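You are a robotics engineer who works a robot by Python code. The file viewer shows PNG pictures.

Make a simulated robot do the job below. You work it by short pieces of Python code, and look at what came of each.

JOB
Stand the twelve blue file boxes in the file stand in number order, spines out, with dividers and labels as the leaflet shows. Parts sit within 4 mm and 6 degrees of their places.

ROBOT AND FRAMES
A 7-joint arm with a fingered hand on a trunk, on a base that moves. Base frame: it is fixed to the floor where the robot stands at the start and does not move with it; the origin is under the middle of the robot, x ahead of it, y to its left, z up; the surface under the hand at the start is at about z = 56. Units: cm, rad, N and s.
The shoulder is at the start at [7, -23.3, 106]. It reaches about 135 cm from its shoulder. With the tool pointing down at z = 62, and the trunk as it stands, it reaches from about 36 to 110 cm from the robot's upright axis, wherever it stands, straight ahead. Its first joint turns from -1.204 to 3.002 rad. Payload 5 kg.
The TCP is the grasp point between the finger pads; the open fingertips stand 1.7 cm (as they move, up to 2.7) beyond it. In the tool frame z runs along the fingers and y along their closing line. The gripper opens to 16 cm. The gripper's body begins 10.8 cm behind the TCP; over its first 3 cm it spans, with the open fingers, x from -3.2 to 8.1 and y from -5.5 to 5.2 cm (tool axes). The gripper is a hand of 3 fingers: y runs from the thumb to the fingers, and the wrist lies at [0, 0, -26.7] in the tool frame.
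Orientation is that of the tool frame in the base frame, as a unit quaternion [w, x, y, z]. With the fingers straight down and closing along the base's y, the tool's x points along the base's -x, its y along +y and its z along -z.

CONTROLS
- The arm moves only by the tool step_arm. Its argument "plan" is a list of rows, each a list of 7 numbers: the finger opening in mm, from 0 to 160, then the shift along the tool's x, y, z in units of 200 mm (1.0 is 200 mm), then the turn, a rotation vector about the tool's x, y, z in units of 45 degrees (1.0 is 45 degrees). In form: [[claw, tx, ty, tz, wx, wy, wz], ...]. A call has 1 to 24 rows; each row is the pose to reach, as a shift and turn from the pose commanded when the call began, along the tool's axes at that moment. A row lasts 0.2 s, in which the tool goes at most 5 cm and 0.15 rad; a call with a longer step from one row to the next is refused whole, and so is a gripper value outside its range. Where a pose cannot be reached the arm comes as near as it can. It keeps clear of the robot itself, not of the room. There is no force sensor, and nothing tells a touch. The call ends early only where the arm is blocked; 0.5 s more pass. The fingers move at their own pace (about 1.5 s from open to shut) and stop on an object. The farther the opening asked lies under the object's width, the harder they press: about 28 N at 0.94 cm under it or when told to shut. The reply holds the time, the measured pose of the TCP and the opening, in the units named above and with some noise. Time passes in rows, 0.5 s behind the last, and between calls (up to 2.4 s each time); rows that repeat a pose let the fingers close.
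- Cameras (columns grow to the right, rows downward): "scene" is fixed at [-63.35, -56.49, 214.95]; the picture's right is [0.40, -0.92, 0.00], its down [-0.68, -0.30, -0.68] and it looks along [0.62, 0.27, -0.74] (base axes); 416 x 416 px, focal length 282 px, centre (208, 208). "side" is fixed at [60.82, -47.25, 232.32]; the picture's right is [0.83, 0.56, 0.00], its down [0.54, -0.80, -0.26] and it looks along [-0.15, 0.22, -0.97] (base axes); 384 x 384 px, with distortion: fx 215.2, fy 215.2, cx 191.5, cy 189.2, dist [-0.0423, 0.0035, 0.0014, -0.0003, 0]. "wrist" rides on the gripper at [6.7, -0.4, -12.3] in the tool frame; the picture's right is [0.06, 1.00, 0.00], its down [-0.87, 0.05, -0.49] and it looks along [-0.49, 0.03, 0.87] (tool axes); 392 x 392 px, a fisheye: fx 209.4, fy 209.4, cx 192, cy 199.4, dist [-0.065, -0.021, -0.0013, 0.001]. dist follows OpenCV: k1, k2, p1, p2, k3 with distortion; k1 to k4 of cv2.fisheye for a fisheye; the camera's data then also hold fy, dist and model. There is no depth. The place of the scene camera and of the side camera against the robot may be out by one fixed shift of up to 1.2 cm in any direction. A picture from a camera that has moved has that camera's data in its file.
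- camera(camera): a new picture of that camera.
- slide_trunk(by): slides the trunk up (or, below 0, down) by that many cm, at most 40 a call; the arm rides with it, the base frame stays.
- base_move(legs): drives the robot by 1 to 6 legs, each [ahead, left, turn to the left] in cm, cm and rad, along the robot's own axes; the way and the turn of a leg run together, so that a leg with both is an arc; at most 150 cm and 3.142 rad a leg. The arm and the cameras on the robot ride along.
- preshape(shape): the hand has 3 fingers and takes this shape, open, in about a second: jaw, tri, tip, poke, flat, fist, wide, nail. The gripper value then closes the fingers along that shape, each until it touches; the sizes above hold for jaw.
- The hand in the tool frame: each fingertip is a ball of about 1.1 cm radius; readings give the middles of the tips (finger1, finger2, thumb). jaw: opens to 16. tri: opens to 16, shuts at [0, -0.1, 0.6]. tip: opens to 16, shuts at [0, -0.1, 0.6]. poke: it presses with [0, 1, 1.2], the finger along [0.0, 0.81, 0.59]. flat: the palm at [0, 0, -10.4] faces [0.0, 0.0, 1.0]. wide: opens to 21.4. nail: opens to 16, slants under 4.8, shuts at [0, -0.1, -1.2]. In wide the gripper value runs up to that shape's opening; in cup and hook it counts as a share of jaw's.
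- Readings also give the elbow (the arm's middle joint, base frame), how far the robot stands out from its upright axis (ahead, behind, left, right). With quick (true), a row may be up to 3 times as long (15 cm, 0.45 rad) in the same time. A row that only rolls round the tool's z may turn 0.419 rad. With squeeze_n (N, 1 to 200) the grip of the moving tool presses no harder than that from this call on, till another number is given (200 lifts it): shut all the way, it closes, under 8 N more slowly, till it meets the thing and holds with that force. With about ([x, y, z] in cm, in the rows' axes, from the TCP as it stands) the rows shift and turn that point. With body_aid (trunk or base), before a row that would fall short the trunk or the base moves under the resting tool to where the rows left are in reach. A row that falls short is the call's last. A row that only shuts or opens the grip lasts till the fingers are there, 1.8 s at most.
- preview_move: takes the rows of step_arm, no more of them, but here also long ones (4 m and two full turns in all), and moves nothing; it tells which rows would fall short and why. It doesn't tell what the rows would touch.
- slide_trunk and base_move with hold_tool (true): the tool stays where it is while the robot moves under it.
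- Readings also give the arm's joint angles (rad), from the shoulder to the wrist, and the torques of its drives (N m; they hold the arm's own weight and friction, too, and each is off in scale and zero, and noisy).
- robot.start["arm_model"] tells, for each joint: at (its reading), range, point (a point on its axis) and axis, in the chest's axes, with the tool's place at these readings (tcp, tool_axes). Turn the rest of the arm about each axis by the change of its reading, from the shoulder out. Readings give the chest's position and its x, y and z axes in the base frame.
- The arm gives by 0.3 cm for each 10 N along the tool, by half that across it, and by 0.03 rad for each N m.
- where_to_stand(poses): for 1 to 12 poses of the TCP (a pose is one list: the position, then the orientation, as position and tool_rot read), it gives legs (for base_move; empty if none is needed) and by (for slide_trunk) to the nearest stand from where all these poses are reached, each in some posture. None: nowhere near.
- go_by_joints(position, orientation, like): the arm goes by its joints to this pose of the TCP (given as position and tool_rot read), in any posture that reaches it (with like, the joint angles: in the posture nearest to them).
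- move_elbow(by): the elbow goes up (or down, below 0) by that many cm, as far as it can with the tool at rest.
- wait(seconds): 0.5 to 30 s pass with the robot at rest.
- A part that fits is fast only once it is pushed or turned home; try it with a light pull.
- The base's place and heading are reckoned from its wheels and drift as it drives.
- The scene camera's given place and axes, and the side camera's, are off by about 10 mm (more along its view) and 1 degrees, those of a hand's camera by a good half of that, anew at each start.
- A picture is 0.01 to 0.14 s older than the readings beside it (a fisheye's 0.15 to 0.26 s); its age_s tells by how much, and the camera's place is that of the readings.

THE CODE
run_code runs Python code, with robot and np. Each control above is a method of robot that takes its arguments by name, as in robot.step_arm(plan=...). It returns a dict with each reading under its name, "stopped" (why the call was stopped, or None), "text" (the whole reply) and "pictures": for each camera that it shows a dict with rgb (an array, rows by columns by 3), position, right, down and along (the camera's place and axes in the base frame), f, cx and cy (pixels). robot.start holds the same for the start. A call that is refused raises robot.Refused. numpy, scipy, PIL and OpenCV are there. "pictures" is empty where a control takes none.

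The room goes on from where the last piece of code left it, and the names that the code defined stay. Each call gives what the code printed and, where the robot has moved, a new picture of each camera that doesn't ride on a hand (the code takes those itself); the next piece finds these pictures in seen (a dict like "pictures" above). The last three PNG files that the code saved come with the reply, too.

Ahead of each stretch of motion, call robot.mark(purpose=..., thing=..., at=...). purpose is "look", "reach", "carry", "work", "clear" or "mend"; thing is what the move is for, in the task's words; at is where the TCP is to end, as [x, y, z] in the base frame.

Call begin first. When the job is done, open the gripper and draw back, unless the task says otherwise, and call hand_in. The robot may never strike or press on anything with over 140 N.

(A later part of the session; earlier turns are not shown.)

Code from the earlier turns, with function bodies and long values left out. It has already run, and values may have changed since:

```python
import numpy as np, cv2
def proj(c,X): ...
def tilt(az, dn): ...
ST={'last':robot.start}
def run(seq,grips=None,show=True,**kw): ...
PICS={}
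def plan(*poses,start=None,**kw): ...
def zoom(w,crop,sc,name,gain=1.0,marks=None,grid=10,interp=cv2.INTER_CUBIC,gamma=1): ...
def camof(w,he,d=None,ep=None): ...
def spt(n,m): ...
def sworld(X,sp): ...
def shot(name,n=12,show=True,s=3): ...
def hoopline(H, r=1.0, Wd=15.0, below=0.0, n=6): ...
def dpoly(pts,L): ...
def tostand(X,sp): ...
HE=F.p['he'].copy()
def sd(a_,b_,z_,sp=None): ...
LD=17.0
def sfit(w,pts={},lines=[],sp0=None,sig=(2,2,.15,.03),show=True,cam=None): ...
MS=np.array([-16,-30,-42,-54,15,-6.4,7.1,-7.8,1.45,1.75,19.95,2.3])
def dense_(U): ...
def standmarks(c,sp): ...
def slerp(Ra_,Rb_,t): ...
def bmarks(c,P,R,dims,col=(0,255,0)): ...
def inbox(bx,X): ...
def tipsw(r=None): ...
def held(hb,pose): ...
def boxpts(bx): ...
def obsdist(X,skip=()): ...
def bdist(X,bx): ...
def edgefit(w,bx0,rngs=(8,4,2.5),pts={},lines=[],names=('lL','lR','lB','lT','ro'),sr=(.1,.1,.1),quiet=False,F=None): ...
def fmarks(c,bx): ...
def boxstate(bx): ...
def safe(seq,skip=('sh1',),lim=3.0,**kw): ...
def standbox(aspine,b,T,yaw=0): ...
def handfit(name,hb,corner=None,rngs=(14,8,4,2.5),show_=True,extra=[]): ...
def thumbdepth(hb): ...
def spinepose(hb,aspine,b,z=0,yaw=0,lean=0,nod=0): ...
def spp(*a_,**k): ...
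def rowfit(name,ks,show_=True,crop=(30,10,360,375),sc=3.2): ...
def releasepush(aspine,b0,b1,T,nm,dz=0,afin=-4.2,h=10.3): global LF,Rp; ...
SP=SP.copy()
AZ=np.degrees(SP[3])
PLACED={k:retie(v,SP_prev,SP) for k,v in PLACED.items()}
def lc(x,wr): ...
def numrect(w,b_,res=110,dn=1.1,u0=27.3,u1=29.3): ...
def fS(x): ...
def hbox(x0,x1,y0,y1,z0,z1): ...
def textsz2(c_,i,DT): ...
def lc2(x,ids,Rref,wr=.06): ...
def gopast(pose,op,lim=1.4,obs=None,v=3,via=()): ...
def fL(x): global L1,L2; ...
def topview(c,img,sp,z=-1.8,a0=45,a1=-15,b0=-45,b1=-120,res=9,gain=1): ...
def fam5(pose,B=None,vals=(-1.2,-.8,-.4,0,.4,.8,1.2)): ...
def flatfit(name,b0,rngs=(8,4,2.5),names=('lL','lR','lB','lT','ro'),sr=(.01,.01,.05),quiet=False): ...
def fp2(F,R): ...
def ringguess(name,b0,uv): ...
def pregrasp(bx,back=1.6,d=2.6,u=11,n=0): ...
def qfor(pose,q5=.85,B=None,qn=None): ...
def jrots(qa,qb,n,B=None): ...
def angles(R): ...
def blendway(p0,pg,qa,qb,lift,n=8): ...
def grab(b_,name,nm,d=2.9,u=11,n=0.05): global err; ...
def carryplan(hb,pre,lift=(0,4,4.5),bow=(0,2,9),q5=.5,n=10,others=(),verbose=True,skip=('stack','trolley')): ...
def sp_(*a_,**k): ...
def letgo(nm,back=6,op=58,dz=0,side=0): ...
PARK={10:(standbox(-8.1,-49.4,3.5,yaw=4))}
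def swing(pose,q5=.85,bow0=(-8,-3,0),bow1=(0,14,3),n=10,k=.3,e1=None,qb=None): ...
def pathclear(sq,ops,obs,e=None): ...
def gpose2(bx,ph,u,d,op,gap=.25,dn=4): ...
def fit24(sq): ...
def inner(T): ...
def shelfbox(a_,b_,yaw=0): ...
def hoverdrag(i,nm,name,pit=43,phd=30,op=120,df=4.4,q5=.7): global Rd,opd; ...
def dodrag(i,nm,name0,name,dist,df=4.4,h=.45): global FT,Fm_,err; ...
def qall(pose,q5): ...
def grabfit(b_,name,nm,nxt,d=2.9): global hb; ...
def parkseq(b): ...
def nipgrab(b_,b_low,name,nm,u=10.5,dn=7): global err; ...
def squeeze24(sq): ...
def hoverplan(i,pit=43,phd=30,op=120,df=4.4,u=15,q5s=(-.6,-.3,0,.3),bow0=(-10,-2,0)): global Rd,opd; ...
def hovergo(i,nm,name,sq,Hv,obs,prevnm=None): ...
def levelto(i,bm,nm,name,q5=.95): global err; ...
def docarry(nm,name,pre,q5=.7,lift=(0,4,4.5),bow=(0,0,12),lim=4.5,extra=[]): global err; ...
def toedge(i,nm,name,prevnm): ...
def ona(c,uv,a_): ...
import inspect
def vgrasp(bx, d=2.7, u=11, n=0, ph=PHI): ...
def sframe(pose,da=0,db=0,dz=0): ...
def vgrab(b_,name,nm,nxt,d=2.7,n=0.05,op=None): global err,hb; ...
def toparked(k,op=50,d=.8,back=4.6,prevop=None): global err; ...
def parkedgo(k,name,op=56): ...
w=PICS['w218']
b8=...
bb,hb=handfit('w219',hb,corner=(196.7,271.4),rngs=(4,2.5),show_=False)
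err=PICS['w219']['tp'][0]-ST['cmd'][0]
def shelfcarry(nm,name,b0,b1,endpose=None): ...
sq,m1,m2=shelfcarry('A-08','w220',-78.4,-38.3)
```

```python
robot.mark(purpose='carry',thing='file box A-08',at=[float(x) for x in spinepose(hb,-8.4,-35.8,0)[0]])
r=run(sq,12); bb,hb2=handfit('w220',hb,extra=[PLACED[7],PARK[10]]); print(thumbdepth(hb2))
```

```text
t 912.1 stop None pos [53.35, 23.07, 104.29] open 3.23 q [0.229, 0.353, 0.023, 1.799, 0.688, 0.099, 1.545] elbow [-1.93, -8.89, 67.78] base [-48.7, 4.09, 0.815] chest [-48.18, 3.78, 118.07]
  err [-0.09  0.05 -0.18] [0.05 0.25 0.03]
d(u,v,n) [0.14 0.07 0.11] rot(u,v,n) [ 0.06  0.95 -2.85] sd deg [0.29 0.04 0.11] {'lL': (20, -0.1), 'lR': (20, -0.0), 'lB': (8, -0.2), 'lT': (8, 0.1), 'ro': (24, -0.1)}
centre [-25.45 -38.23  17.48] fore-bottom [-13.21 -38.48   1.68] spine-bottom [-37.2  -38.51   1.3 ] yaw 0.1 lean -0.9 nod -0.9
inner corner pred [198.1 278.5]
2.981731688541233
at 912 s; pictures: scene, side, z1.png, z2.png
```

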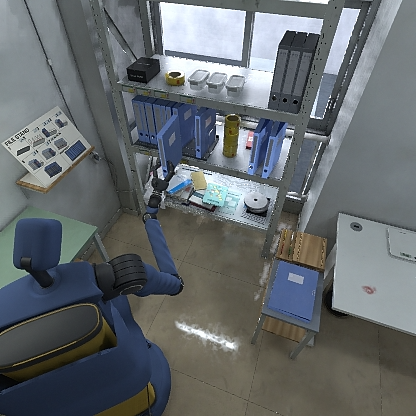

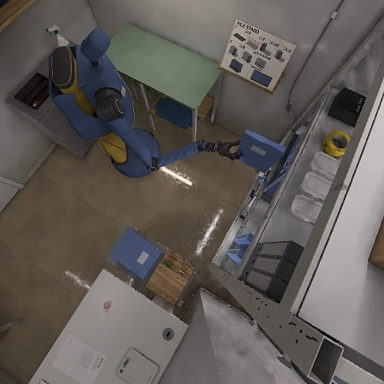

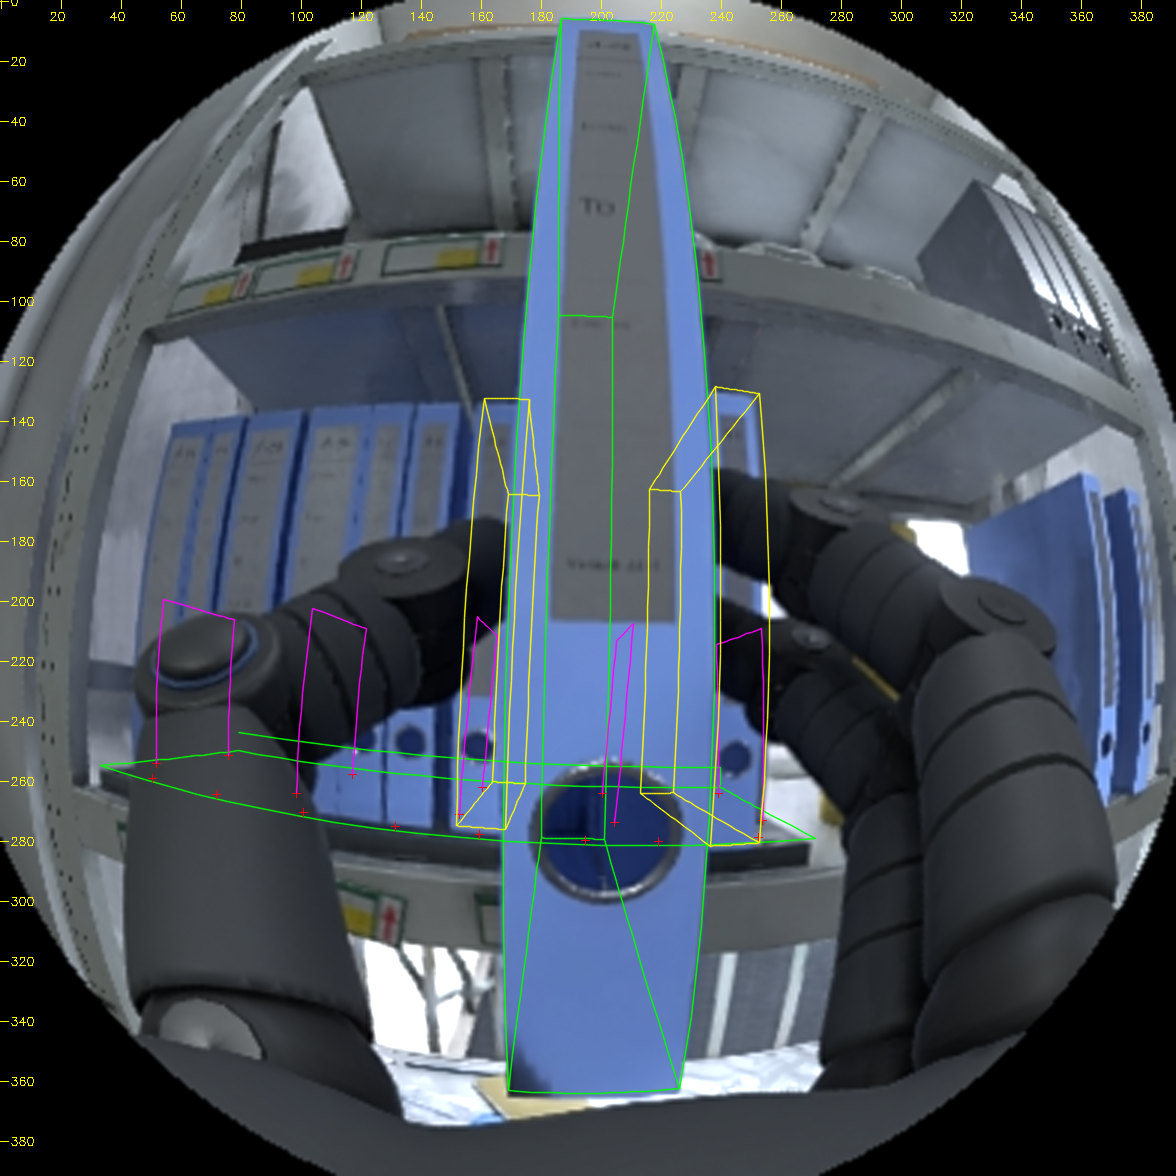

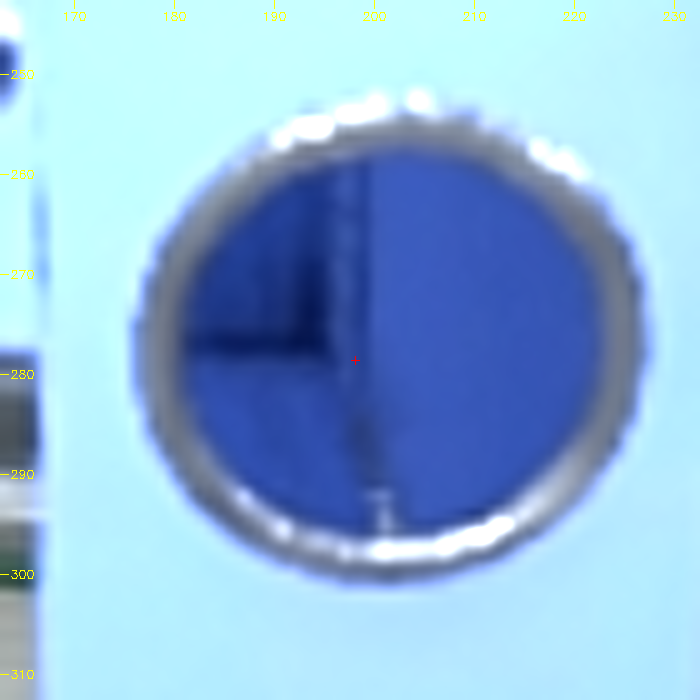

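```python
bb,hb=handfit('w220',hb2,corner=(195.3,278.3),rngs=(4,2.5),show_=False); err=PICS['w220']['tp'][0]-ST['cmd'][0]; td=thumbdepth(hb); asp=-5.55-td
W=[sp_(-5,-38.3,1.0,nod=-.3),sp_(7,-38.25,.7,nod=-.2),sp_(12.5,-37.5,.55,yaw=.5,nod=0),spp(asp-.3,-36.3,.35,yaw=1,nod=.3),spp(asp,-35.92,.15,yaw=1.2,nod=.5),spp(asp,-35.9,-.12,yaw=1.2,nod=.8)]
sq=plan(*W[:4],v=3.3)+W[4:]; ft=np.array(ST['last']['fingertips']); print(len(sq),tostand(W[-1][0]+err+ft@W[-1][1].T,SP).round(2).tolist())
safe(sq); pathclear(sq,33,[PLACED[6],PLACED[7],PARK[10]],err)
r=run(sq,12); bb,hb2=handfit('w221',hb,extra=[PLACED[7]]); print(tostand(tipsw(),SP).round(2))
```

```text
d(u,v,n) [-0. -0.  0.] rot(u,v,n) [1.12 0.01 0.03] sd deg [0.12 0.04 0.08] {'lL': (20, -0.0), 'lR': (20, -0.0), 'lB': (8, -0.2), 'lT': (8, -0.0), 'ro': (24, -0.1)}
centre [-25.46 -38.    17.49] fore-bottom [-13.2  -38.02   1.68] spine-bottom [-37.2  -38.52   1.3 ] yaw 1.2 lean -0.9 nod -0.9
13 [[-6.1, -38.33, 12.12], [-4.3, -38.34, 9.81], [-5.45, -33.18, 10.97]]
{'ok': True, 'q': array([0.73, 0.41, 0.05, 0.92, 0.54, 0.4 , 1.79]), 'm': 0.77, 'cl': (26.7, 'green', 0)}
hand clear [23.3, 20.5, 17.6, 14.8, 12.1, 9.6, 7.4, 5.5, 3.4, 1.4, 0.5, 0.2, 0.1]
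t 915.2 stop None pos [81.92, 27.54, 103.09] open 3.26 q [0.726, 0.396, 0.054, 0.963, 0.534, 0.391, 1.759] elbow [14.5, 4.69, 81.96] base [-48.7, 4.09, 0.815] chest [-48.02, 3.85, 118.0]
  err [-0.2  -0.02  0.12] [ 0.02 -0.63 -0.42]
d(u,v,n) [ 0.02  0.06 -0.16] rot(u,v,n) [-0.    0.16 -0.61] sd deg [0.28 0.04 0.11] {'lL': (20, 0.0), 'lR': (20, 0.1), 'lB': (8, -0.1), 'lT': (8, -0.0), 'ro': (24, -0.2)}
centre [  3.46 -35.58  16.04] fore-bottom [ 15.22 -35.49  -0.14] spine-bottom [ -8.77 -35.84   0.22] yaw 0.8 lean -0.3 nod 0.8
inner corner pred [194.5 279.9]
[[ -6.39 -38.26  12.4 ]
 [ -4.45 -38.42  10.15]
 [ -5.57 -33.25  11.3 ]]
at 915 s; pictures: scene, side, z1.png, z2.png
```

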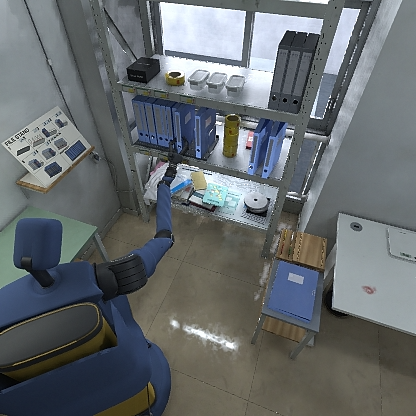

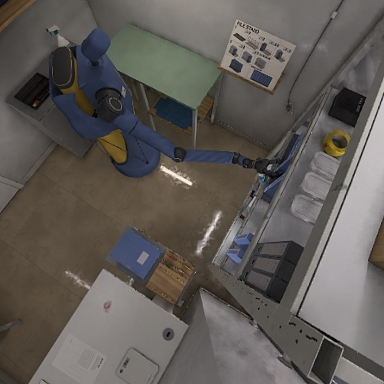

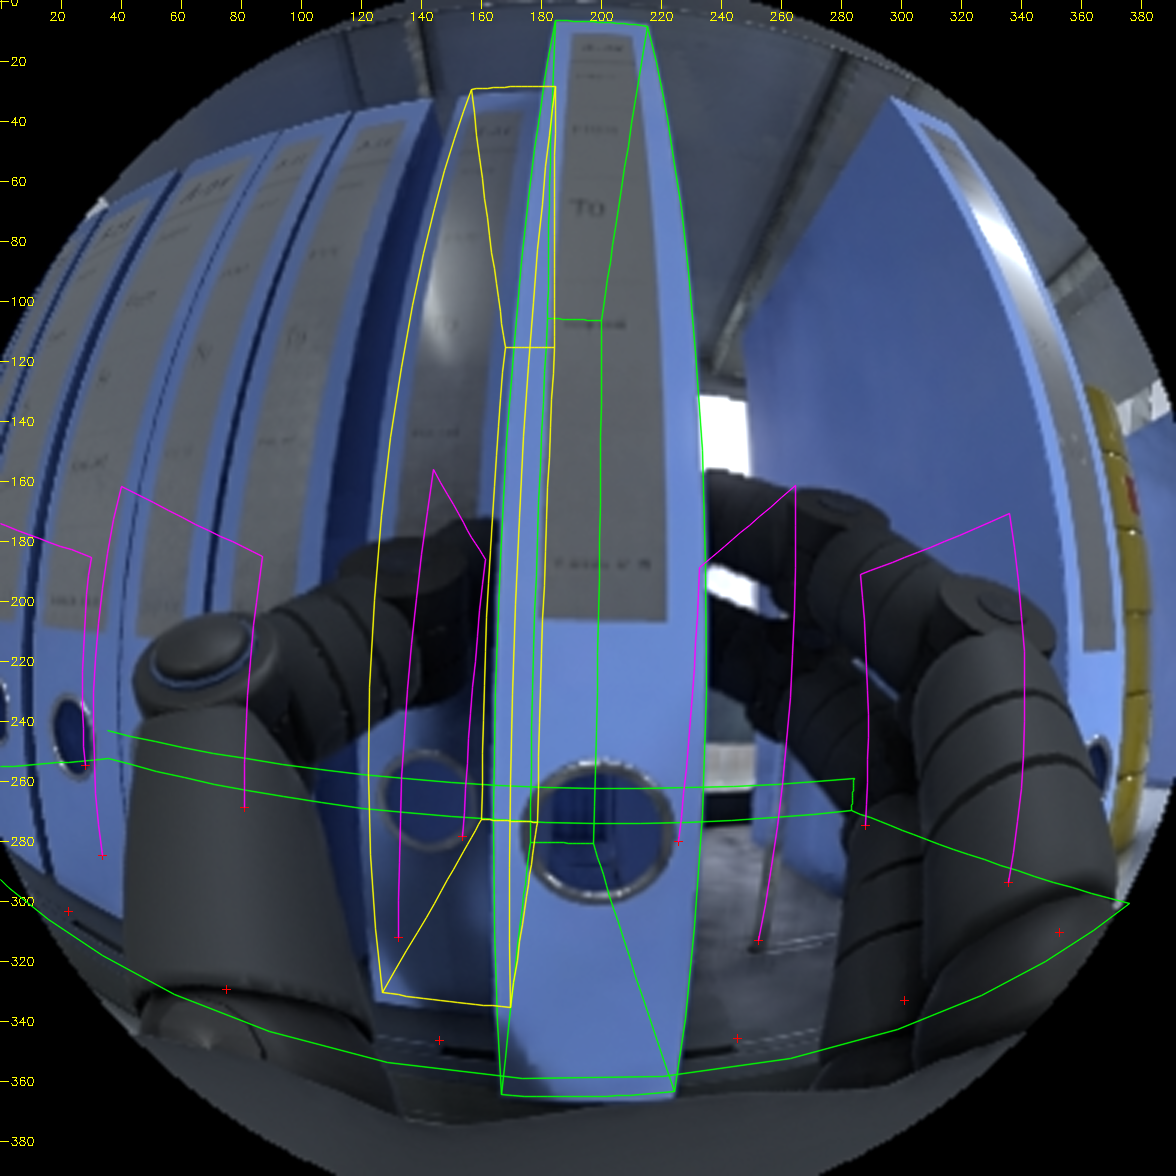

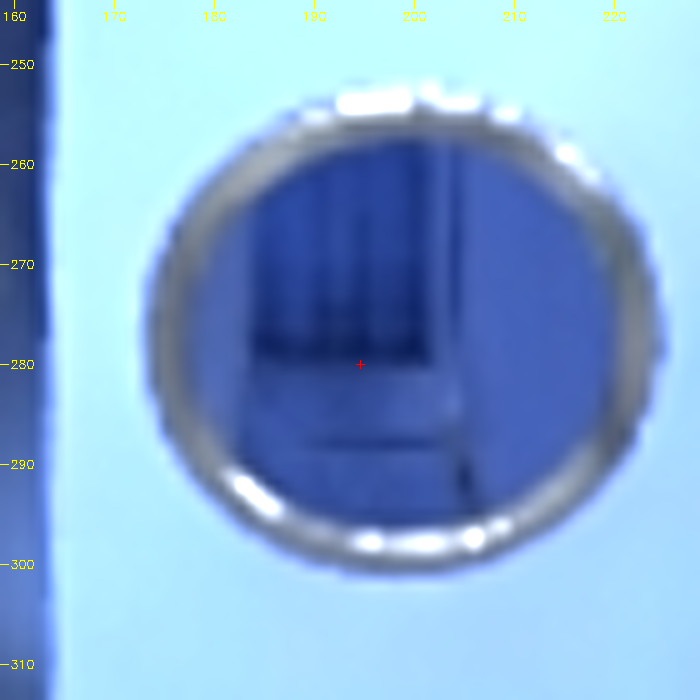

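```python
bb,hb2=handfit('w221',hb2,corner=(201.7,280.2),rngs=(4,2.5),show_=False)
r=releasepush(-8.7,-36.4,-36.4,3.0,'A-08',dz=0.0)
rowfit('w222',[6,7,8])
```

```text
d(u,v,n) [ 0.   -0.   -0.01] rot(u,v,n) [-2.88 -0.01 -0.02] sd deg [0.12 0.04 0.08] {'lL': (20, 0.0), 'lR': (20, 0.0), 'lB': (8, -0.2), 'lT': (8, 0.1), 'ro': (24, -0.2)}
centre [  3.46 -36.18  16.04] fore-bottom [ 15.21 -36.69  -0.14] spine-bottom [ -8.77 -35.83   0.22] yaw -2.0 lean -0.3 nod 0.9
{'ok': True, 'q': array([0.61, 0.38, 0.05, 1.16, 0.57, 0.29, 1.7 ]), 'm': 0.78, 'cl': (27.8, 'tape', 0)}
before push [[-12.73, -35.86, 12.59], [-10.92, -35.91, 10.24], [-11.93, -33.23, 11.26]]
{'ok': True, 'q': array([0.72, 0.39, 0.07, 0.96, 0.52, 0.39, 1.73]), 'm': 0.79, 'cl': (27.9, 'tape', 5)}
t 921.0 stop None pos [80.39, 28.4, 103.67] open 0.78 q [0.7, 0.389, 0.051, 1.012, 0.538, 0.358, 1.731] elbow [13.56, 4.59, 80.66] base [-48.72, 4.1, 0.817] chest [-48.63, 3.93, 118.11]
  err [-0.94  0.38  0.34] [-0.05  0.02  0.33]
after push [[-7.63, -36.35, 13.1], [-6.36, -35.12, 10.35], [-6.89, -33.27, 11.84]] [37.3  0.3 -5.1]
6 spine bottom a -4.41 b -26.92 (off +0.83) z -1.18 | top off +0.48
7 spine bottom a -4.13 b -31.26 (off +0.99) z 0.17 | top off -1.06
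8 spine bottom a -15.31 b -35.37 (off +0.63) z 1.52 | top off +2.75
at 921 s; pictures: scene, side, z1.png
```

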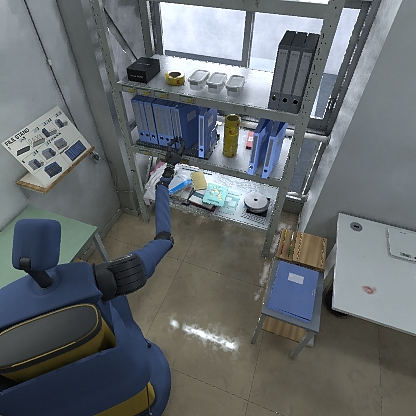

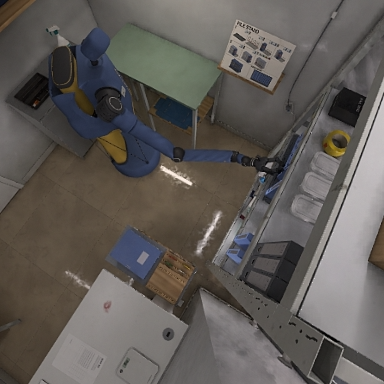

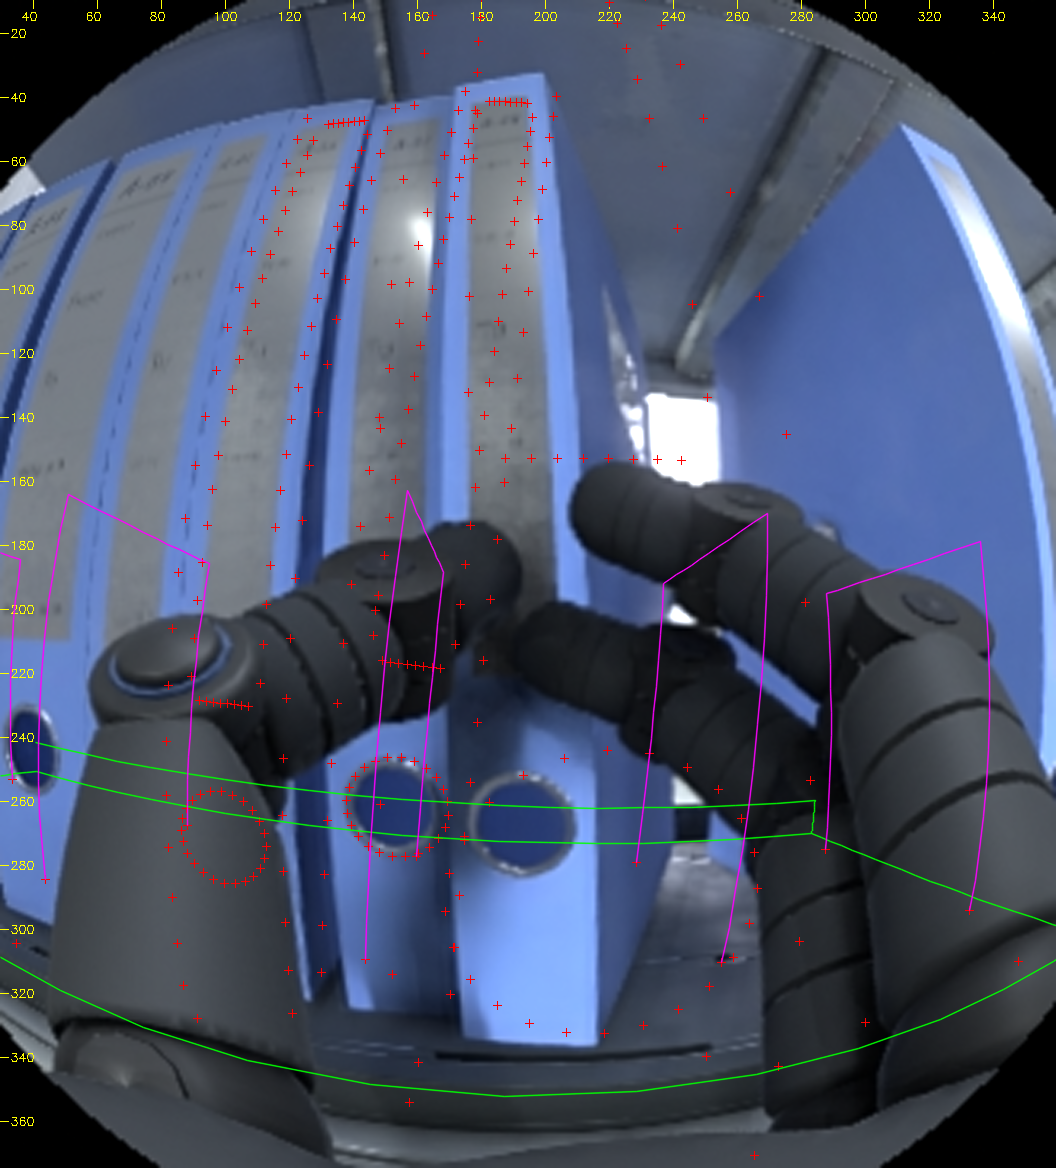

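```python
PLACED[6]=standbox(-4.31,-27.45,3.5); PLACED[7]=standbox(-4.2,-32.1,3.5); del PLACED[8]
w=shot('w223',show=False); c=camof(w,HE)
zoom(w,(170,100,330,350),4.8,'z1.png',gain=1.8,grid=20)
zoom(seen['side'],(235,115,315,215),11,'z2.png',gain=1.6)
zoom(seen['scene'],(150,90,240,180),11,'z3.png',gain=1.6)
```

```text
at 921 s; pictures: z1.png, z2.png, z3.png
```

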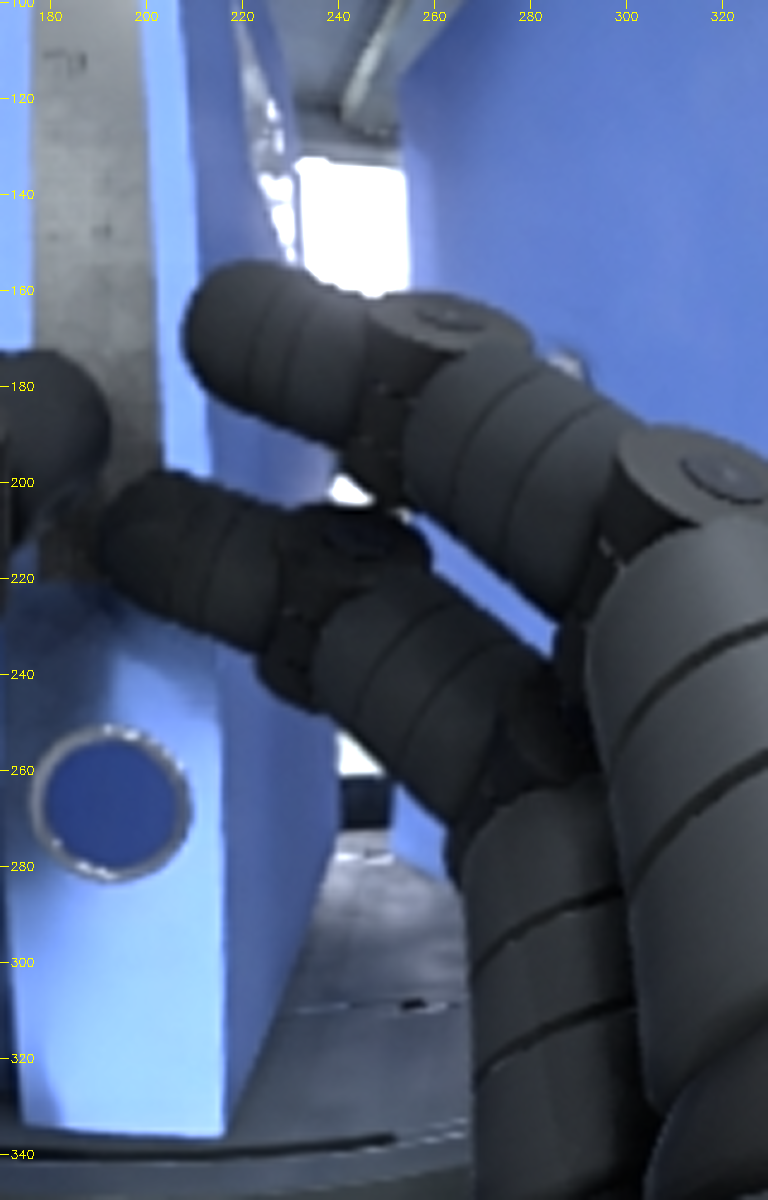

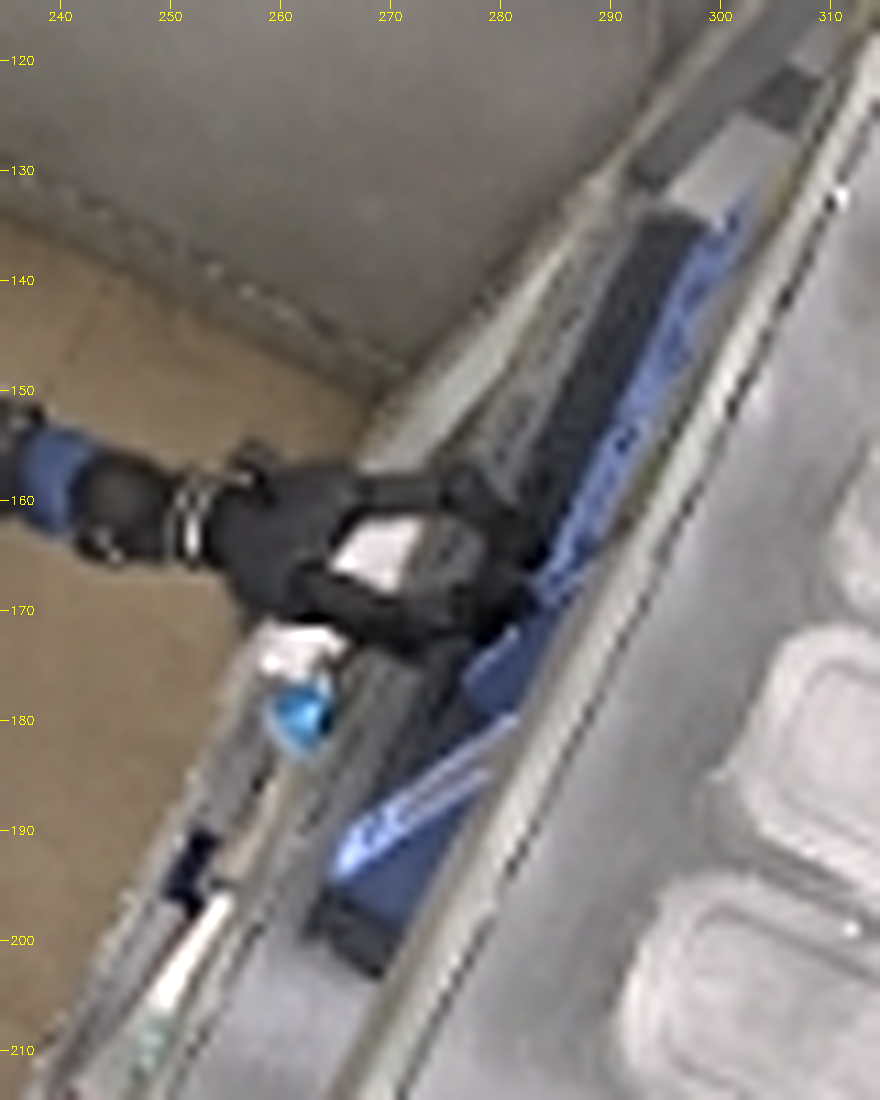

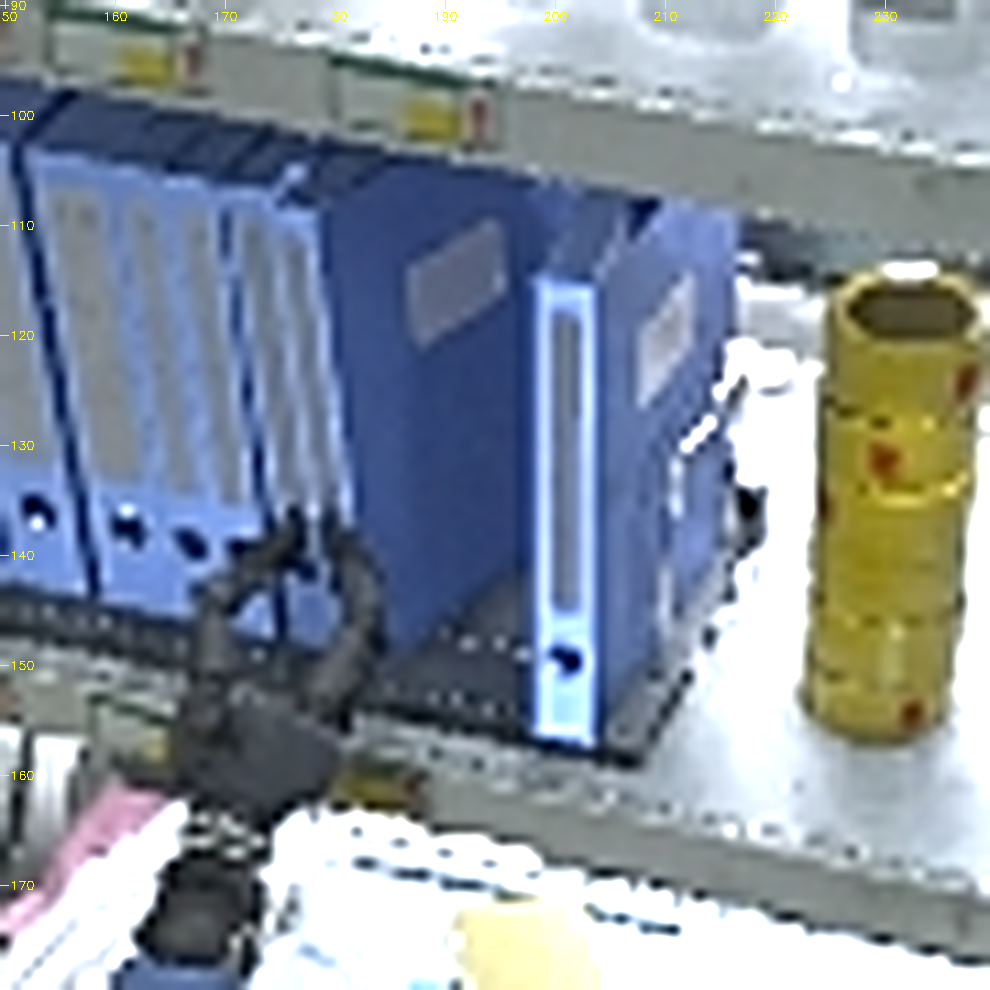

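```python
c0=ST['cmd']; Rv=tilt(AZ,-30); print(angles(Rv),angles(c0[1]))
tgt=(sd(-14.5,-41.5,10.5,SP),Rv)
Wy=[sframe(c0,-2.5,0),sframe(c0,-5.5,-.8),((sframe(c0,-7.5,-1)[0]+tgt[0])/2,slerp(c0[1],Rv,.5)),tgt]; ops=[8,20,60,100]
sq=Wy+[tgt]; ops+=[140]; safe(sq); pathclear(sq,ops,[PARK[10],PLACED[7],standbox(-5.3,-35.3,3.5)],np.zeros(3))
robot.mark(purpose='mend',thing='divider 4 (knocked out of its hole)',at=[float(x) for x in tgt[0]])
r=run(sq,ops); w=shot('w224',show=False); c=camof(w,HE)
zoom(w,(0,0,392,392),3,'z1.png',gain=1.4,grid=20)
zoom(w,(140,140,280,330),6,'z2.png',marks=standmarks(c,SP)[-1:],gain=1.8,grid=10)
```

```text
[  4. -30.  90.] [  4. -37.  90.]
{'ok': True, 'q': array([0.46, 0.43, 0.12, 1.38, 0.52, 0.06, 1.7 ]), 'm': 0.8, 'cl': (29.3, 'tape', 0)}
hand clear [1.2, 4.3, 5.5, 4.0, 4.1]
t 923.8 stop None pos [73.52, 21.19, 102.6] open 13.97 q [0.459, 0.443, 0.082, 1.412, 0.557, 0.038, 1.698] elbow [8.54, -5.14, 74.81] base [-48.7, 4.09, 0.815] chest [-48.13, 3.76, 118.13]
  err [-0.19 -0.08 -0.04] [-0.27  0.05 -0.06]
at 924 s; pictures: scene, side, z1.png, z2.png
```

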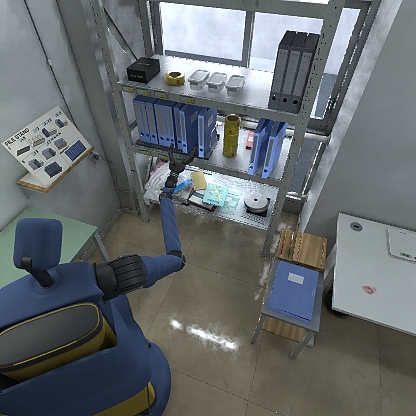

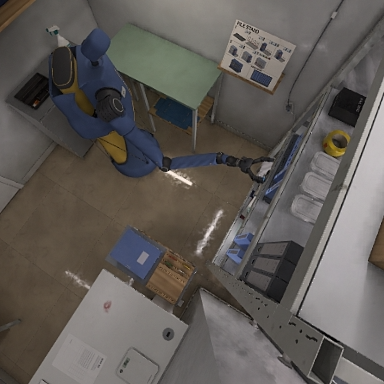

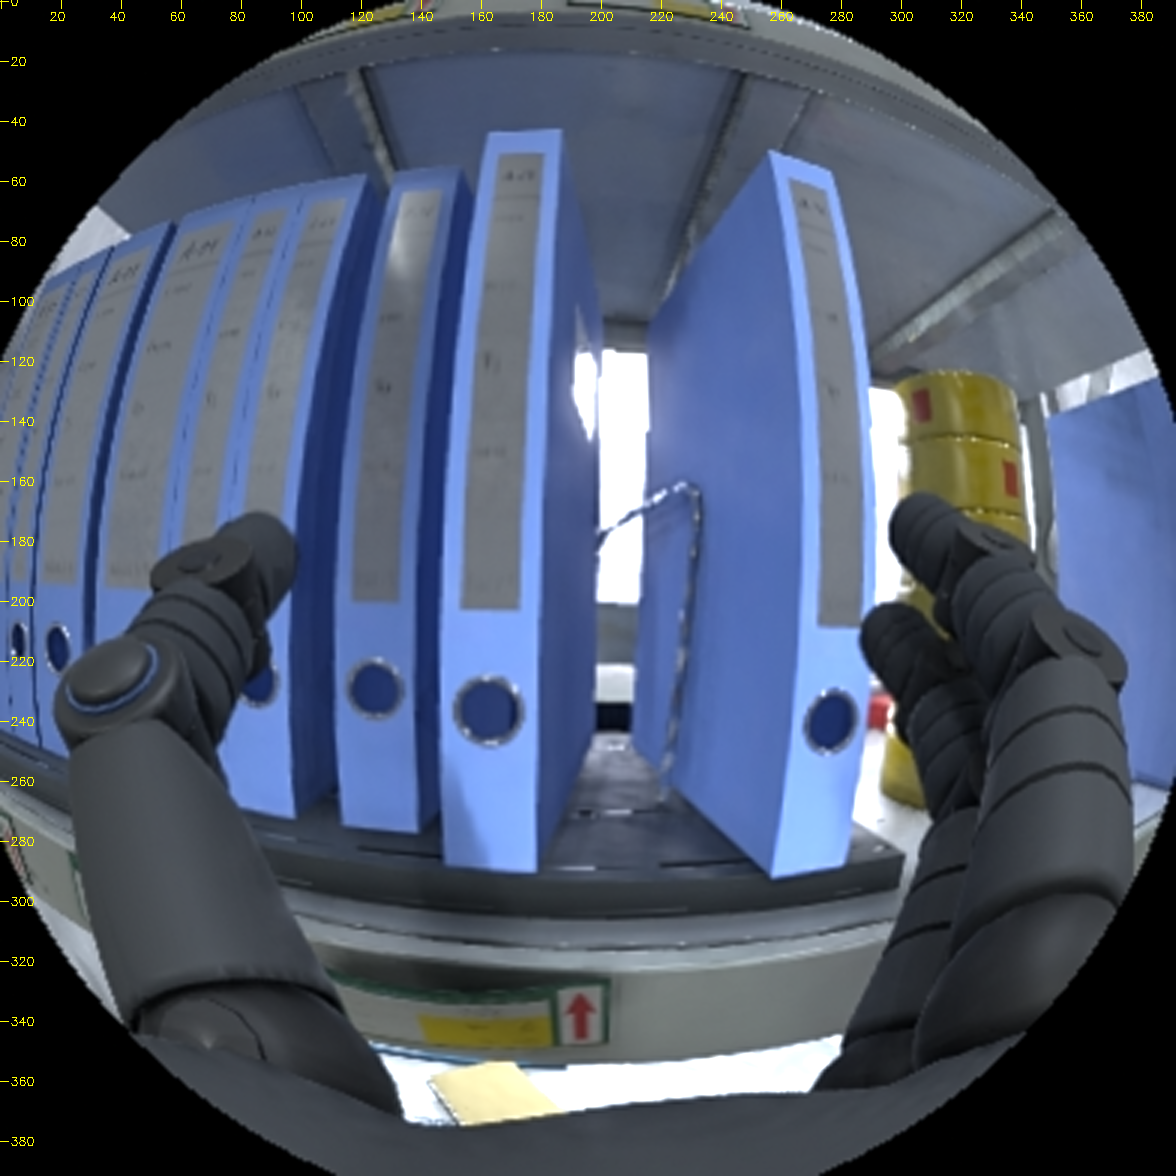

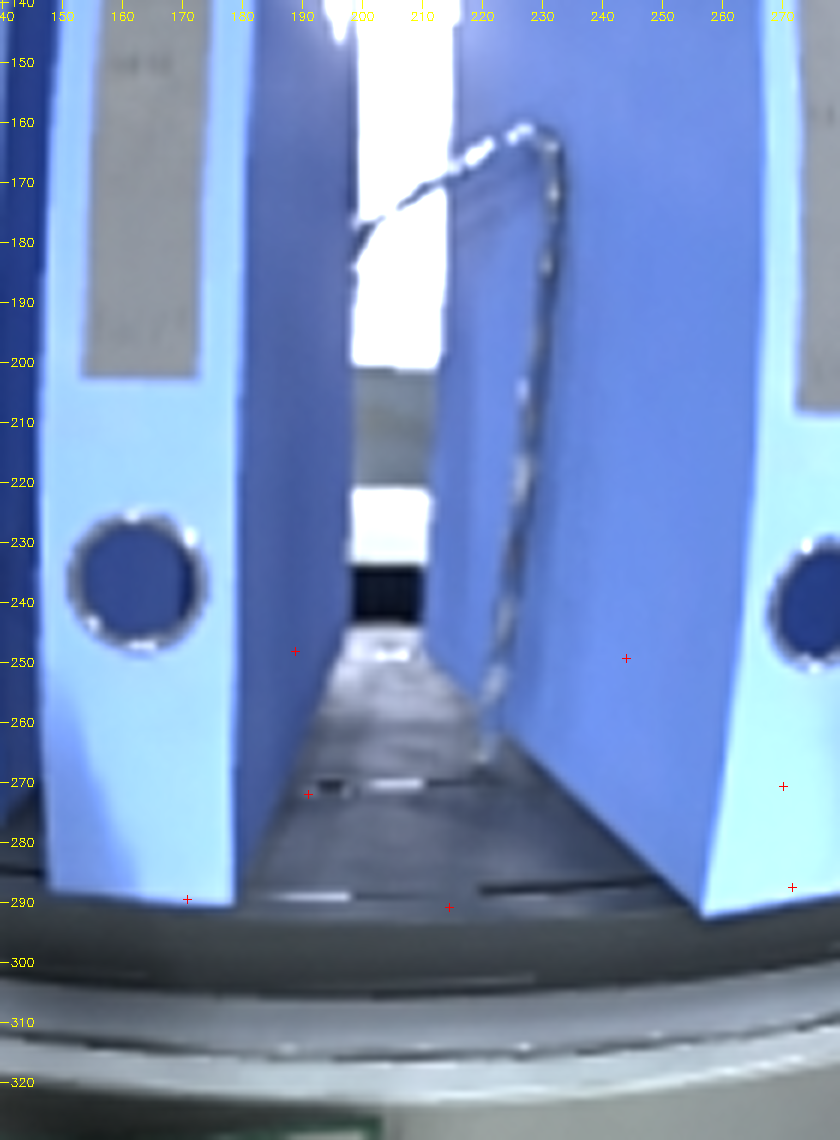

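```python
w=PICS['w224']; c=camof(w,HE)
zoom(w,(160,225,320,320),7,'z1.png',marks=standmarks(c,SP),gain=2.2,grid=10)
zoom(w,(0,215,170,315),7,'z2.png',marks=standmarks(c,SP),gain=2.2,grid=10)
print(MS); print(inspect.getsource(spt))
import types
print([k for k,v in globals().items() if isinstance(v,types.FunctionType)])
```

```text
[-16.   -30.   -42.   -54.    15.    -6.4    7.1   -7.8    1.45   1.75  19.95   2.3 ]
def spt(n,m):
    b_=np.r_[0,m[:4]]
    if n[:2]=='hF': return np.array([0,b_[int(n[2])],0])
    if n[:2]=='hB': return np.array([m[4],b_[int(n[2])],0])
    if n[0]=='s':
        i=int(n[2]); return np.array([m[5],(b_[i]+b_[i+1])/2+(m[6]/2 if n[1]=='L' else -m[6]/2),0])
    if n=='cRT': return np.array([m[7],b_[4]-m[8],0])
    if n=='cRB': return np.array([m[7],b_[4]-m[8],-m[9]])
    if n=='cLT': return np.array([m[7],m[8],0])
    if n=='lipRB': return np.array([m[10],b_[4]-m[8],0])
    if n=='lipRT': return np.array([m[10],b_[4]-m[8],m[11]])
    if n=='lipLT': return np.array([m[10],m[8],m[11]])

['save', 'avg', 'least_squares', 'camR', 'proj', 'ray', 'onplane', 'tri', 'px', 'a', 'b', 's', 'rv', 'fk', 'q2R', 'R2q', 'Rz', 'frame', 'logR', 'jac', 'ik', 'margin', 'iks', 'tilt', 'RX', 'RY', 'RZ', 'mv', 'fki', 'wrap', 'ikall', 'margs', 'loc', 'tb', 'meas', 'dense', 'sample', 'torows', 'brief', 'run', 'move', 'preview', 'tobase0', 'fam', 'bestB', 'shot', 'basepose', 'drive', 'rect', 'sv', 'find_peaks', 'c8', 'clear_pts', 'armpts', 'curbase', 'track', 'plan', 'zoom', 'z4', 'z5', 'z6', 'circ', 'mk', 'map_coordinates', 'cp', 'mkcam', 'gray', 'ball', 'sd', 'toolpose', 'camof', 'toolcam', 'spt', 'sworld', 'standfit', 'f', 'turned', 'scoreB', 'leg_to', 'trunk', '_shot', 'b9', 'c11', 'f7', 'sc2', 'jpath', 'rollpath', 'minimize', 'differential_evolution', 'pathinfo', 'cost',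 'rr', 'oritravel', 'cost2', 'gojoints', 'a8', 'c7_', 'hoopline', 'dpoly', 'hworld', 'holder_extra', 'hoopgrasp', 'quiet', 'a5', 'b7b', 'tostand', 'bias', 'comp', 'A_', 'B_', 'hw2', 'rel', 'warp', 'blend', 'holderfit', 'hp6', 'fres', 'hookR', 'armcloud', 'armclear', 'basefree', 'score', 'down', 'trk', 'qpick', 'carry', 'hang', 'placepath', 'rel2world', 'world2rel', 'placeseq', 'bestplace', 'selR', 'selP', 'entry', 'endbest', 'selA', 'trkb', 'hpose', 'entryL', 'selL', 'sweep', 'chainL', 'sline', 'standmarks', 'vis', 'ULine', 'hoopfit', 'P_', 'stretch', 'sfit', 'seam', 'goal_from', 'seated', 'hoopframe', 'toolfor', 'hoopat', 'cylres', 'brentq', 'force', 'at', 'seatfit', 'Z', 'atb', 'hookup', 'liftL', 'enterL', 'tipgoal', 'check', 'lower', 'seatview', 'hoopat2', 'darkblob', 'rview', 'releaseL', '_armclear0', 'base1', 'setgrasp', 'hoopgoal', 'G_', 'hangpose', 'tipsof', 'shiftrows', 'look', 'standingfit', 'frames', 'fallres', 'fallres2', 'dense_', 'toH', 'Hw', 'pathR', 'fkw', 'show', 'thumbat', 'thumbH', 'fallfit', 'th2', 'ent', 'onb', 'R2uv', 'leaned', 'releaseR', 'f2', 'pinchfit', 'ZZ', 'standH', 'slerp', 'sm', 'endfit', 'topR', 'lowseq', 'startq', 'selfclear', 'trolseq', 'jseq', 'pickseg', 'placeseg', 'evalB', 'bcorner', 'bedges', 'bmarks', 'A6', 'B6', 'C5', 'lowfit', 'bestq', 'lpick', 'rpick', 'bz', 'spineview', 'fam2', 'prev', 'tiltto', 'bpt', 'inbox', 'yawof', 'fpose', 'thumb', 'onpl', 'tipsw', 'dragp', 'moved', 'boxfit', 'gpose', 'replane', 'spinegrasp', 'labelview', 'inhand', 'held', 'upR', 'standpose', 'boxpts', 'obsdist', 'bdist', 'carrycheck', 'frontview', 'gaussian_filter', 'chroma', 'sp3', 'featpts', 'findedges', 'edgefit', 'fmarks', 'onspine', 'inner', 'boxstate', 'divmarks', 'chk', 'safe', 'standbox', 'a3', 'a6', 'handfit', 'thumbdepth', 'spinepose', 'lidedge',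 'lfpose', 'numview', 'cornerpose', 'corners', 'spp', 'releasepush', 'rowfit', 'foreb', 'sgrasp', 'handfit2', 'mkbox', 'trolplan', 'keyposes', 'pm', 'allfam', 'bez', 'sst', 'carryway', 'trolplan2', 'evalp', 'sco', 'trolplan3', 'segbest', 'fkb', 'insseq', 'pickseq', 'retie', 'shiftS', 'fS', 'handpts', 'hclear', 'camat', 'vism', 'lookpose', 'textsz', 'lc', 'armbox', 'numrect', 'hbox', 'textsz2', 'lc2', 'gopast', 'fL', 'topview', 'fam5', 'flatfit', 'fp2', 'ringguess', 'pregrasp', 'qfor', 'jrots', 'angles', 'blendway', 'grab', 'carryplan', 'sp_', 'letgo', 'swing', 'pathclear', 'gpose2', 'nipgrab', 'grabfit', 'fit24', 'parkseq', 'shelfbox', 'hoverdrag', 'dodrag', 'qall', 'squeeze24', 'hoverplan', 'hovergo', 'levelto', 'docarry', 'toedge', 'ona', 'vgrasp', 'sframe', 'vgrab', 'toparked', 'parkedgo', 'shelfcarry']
at 924 s; pictures: z1.png, z2.png
```

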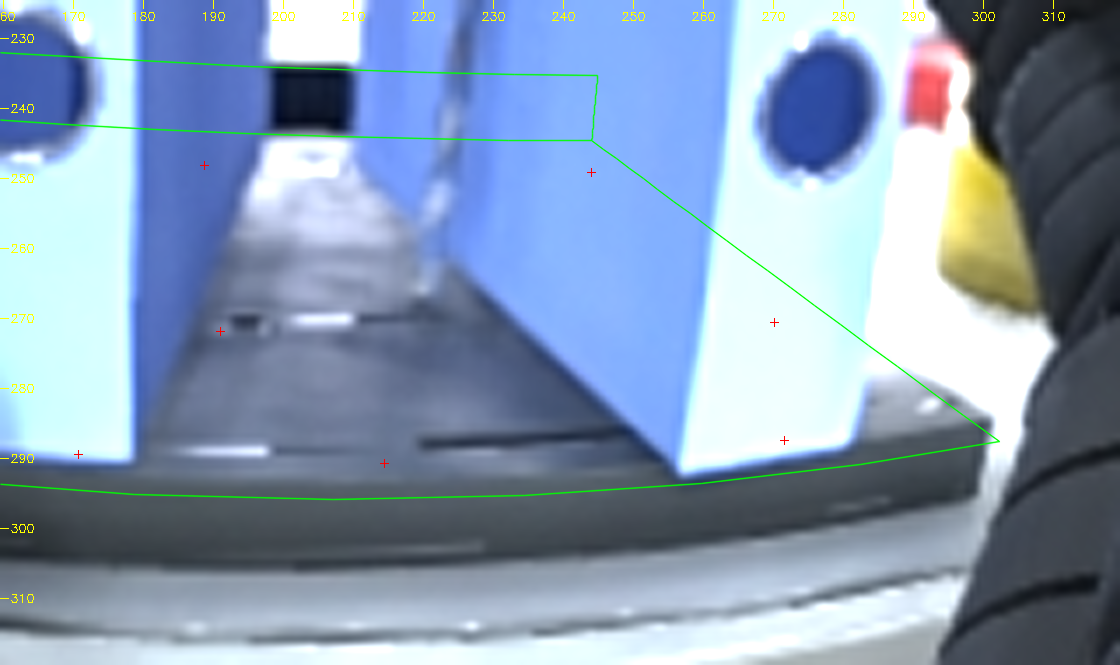

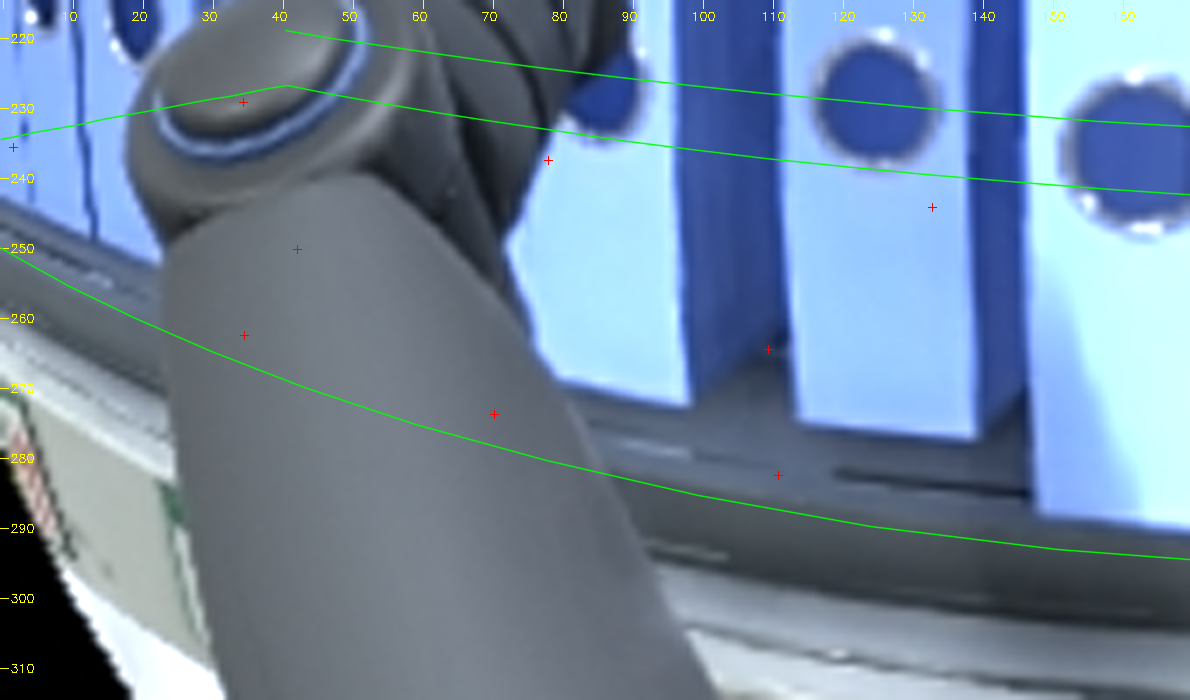

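```python
SPold=np.array(SP)
SPn=sfit(w,pts={'sL2':(118.5,282.1),'sL3':(219.0,287.8),'hF3':(194.7,270.5),'cRT':(301,284.4)},lines=[(([19.95,-41,2.3],[19.95,-49,2.3]),[(200,233.8),(209,234.0)]),(([19.95,-41,0],[19.95,-49,0]),[(200,243.6),(209,243.6)])],sp0=SPold,sig=(2,2,.15,.05))
print(tostand(sworld([[0,0,0],[0,-54,0]],SPn),SPold).round(2))
zoom(w,(0,200,320,330),4,'z1.png',marks=standmarks(c,SPn),gain=2.0,grid=20)
```

```text
sp [85.271, 63.15, 91.965, 0.098] dx [0.787, -0.382, -0.17, 0.025] sd [0.144, 0.052, 0.037, 0.006] res [ 0.2 -0.4 -0.2  0.1 -0.6  0.2  0.7 -0.6 -0.4 -0.6  0.2 -0.2]
[[  0.08  -0.57  -0.17]
 [  1.43 -54.56  -0.17]]
at 924 s; pictures: z1.png
```

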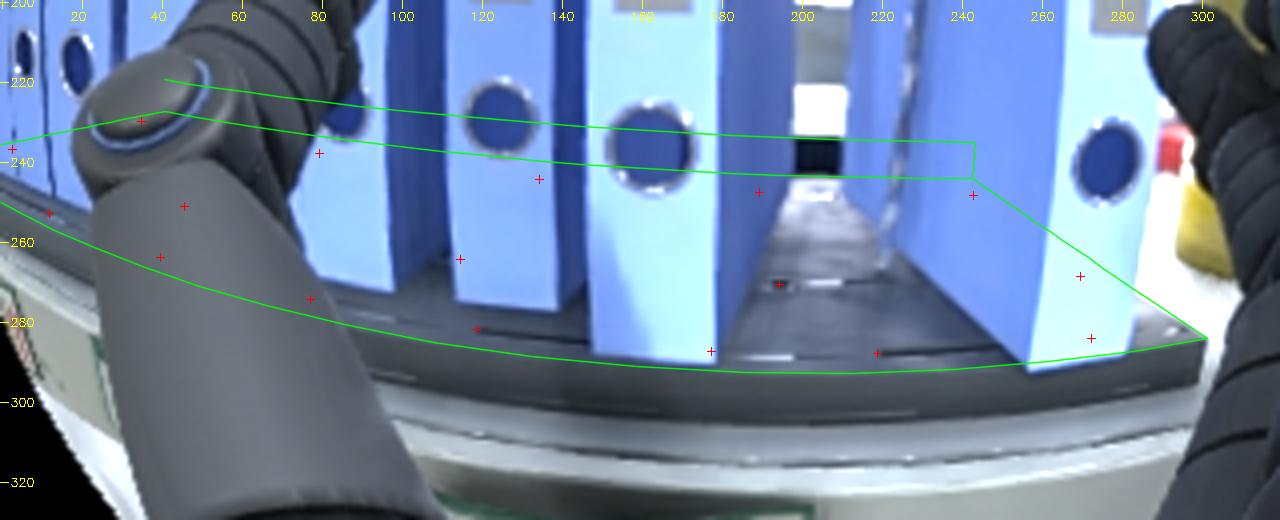

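```python
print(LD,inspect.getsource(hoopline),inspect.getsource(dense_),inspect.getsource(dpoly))
w=shot('w225',n=6,show=False) if 'n' in inspect.signature(shot).parameters else shot('w225',show=False)
c=camof(w,HE)
zoom(w,(185,150,245,280),9,'z1.png',gain=1.4,grid=5)
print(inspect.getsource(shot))
```

```text
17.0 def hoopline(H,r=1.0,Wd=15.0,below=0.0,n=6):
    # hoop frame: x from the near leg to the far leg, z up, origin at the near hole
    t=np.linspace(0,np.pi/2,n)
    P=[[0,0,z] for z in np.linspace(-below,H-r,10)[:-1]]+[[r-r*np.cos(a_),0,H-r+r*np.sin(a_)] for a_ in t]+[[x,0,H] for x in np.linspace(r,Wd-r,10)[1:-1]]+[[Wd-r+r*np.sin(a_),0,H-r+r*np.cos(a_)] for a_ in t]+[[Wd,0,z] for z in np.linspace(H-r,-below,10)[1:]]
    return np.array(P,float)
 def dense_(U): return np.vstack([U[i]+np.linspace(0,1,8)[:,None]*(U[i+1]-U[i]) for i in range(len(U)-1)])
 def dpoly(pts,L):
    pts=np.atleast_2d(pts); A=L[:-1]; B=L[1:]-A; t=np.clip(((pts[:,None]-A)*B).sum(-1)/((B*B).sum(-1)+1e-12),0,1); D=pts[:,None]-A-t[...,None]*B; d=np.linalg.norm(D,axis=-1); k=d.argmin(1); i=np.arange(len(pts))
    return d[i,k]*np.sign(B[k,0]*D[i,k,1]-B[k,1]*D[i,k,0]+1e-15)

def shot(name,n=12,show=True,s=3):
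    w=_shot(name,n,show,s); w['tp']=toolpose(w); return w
at 924 s; pictures: z1.png
```

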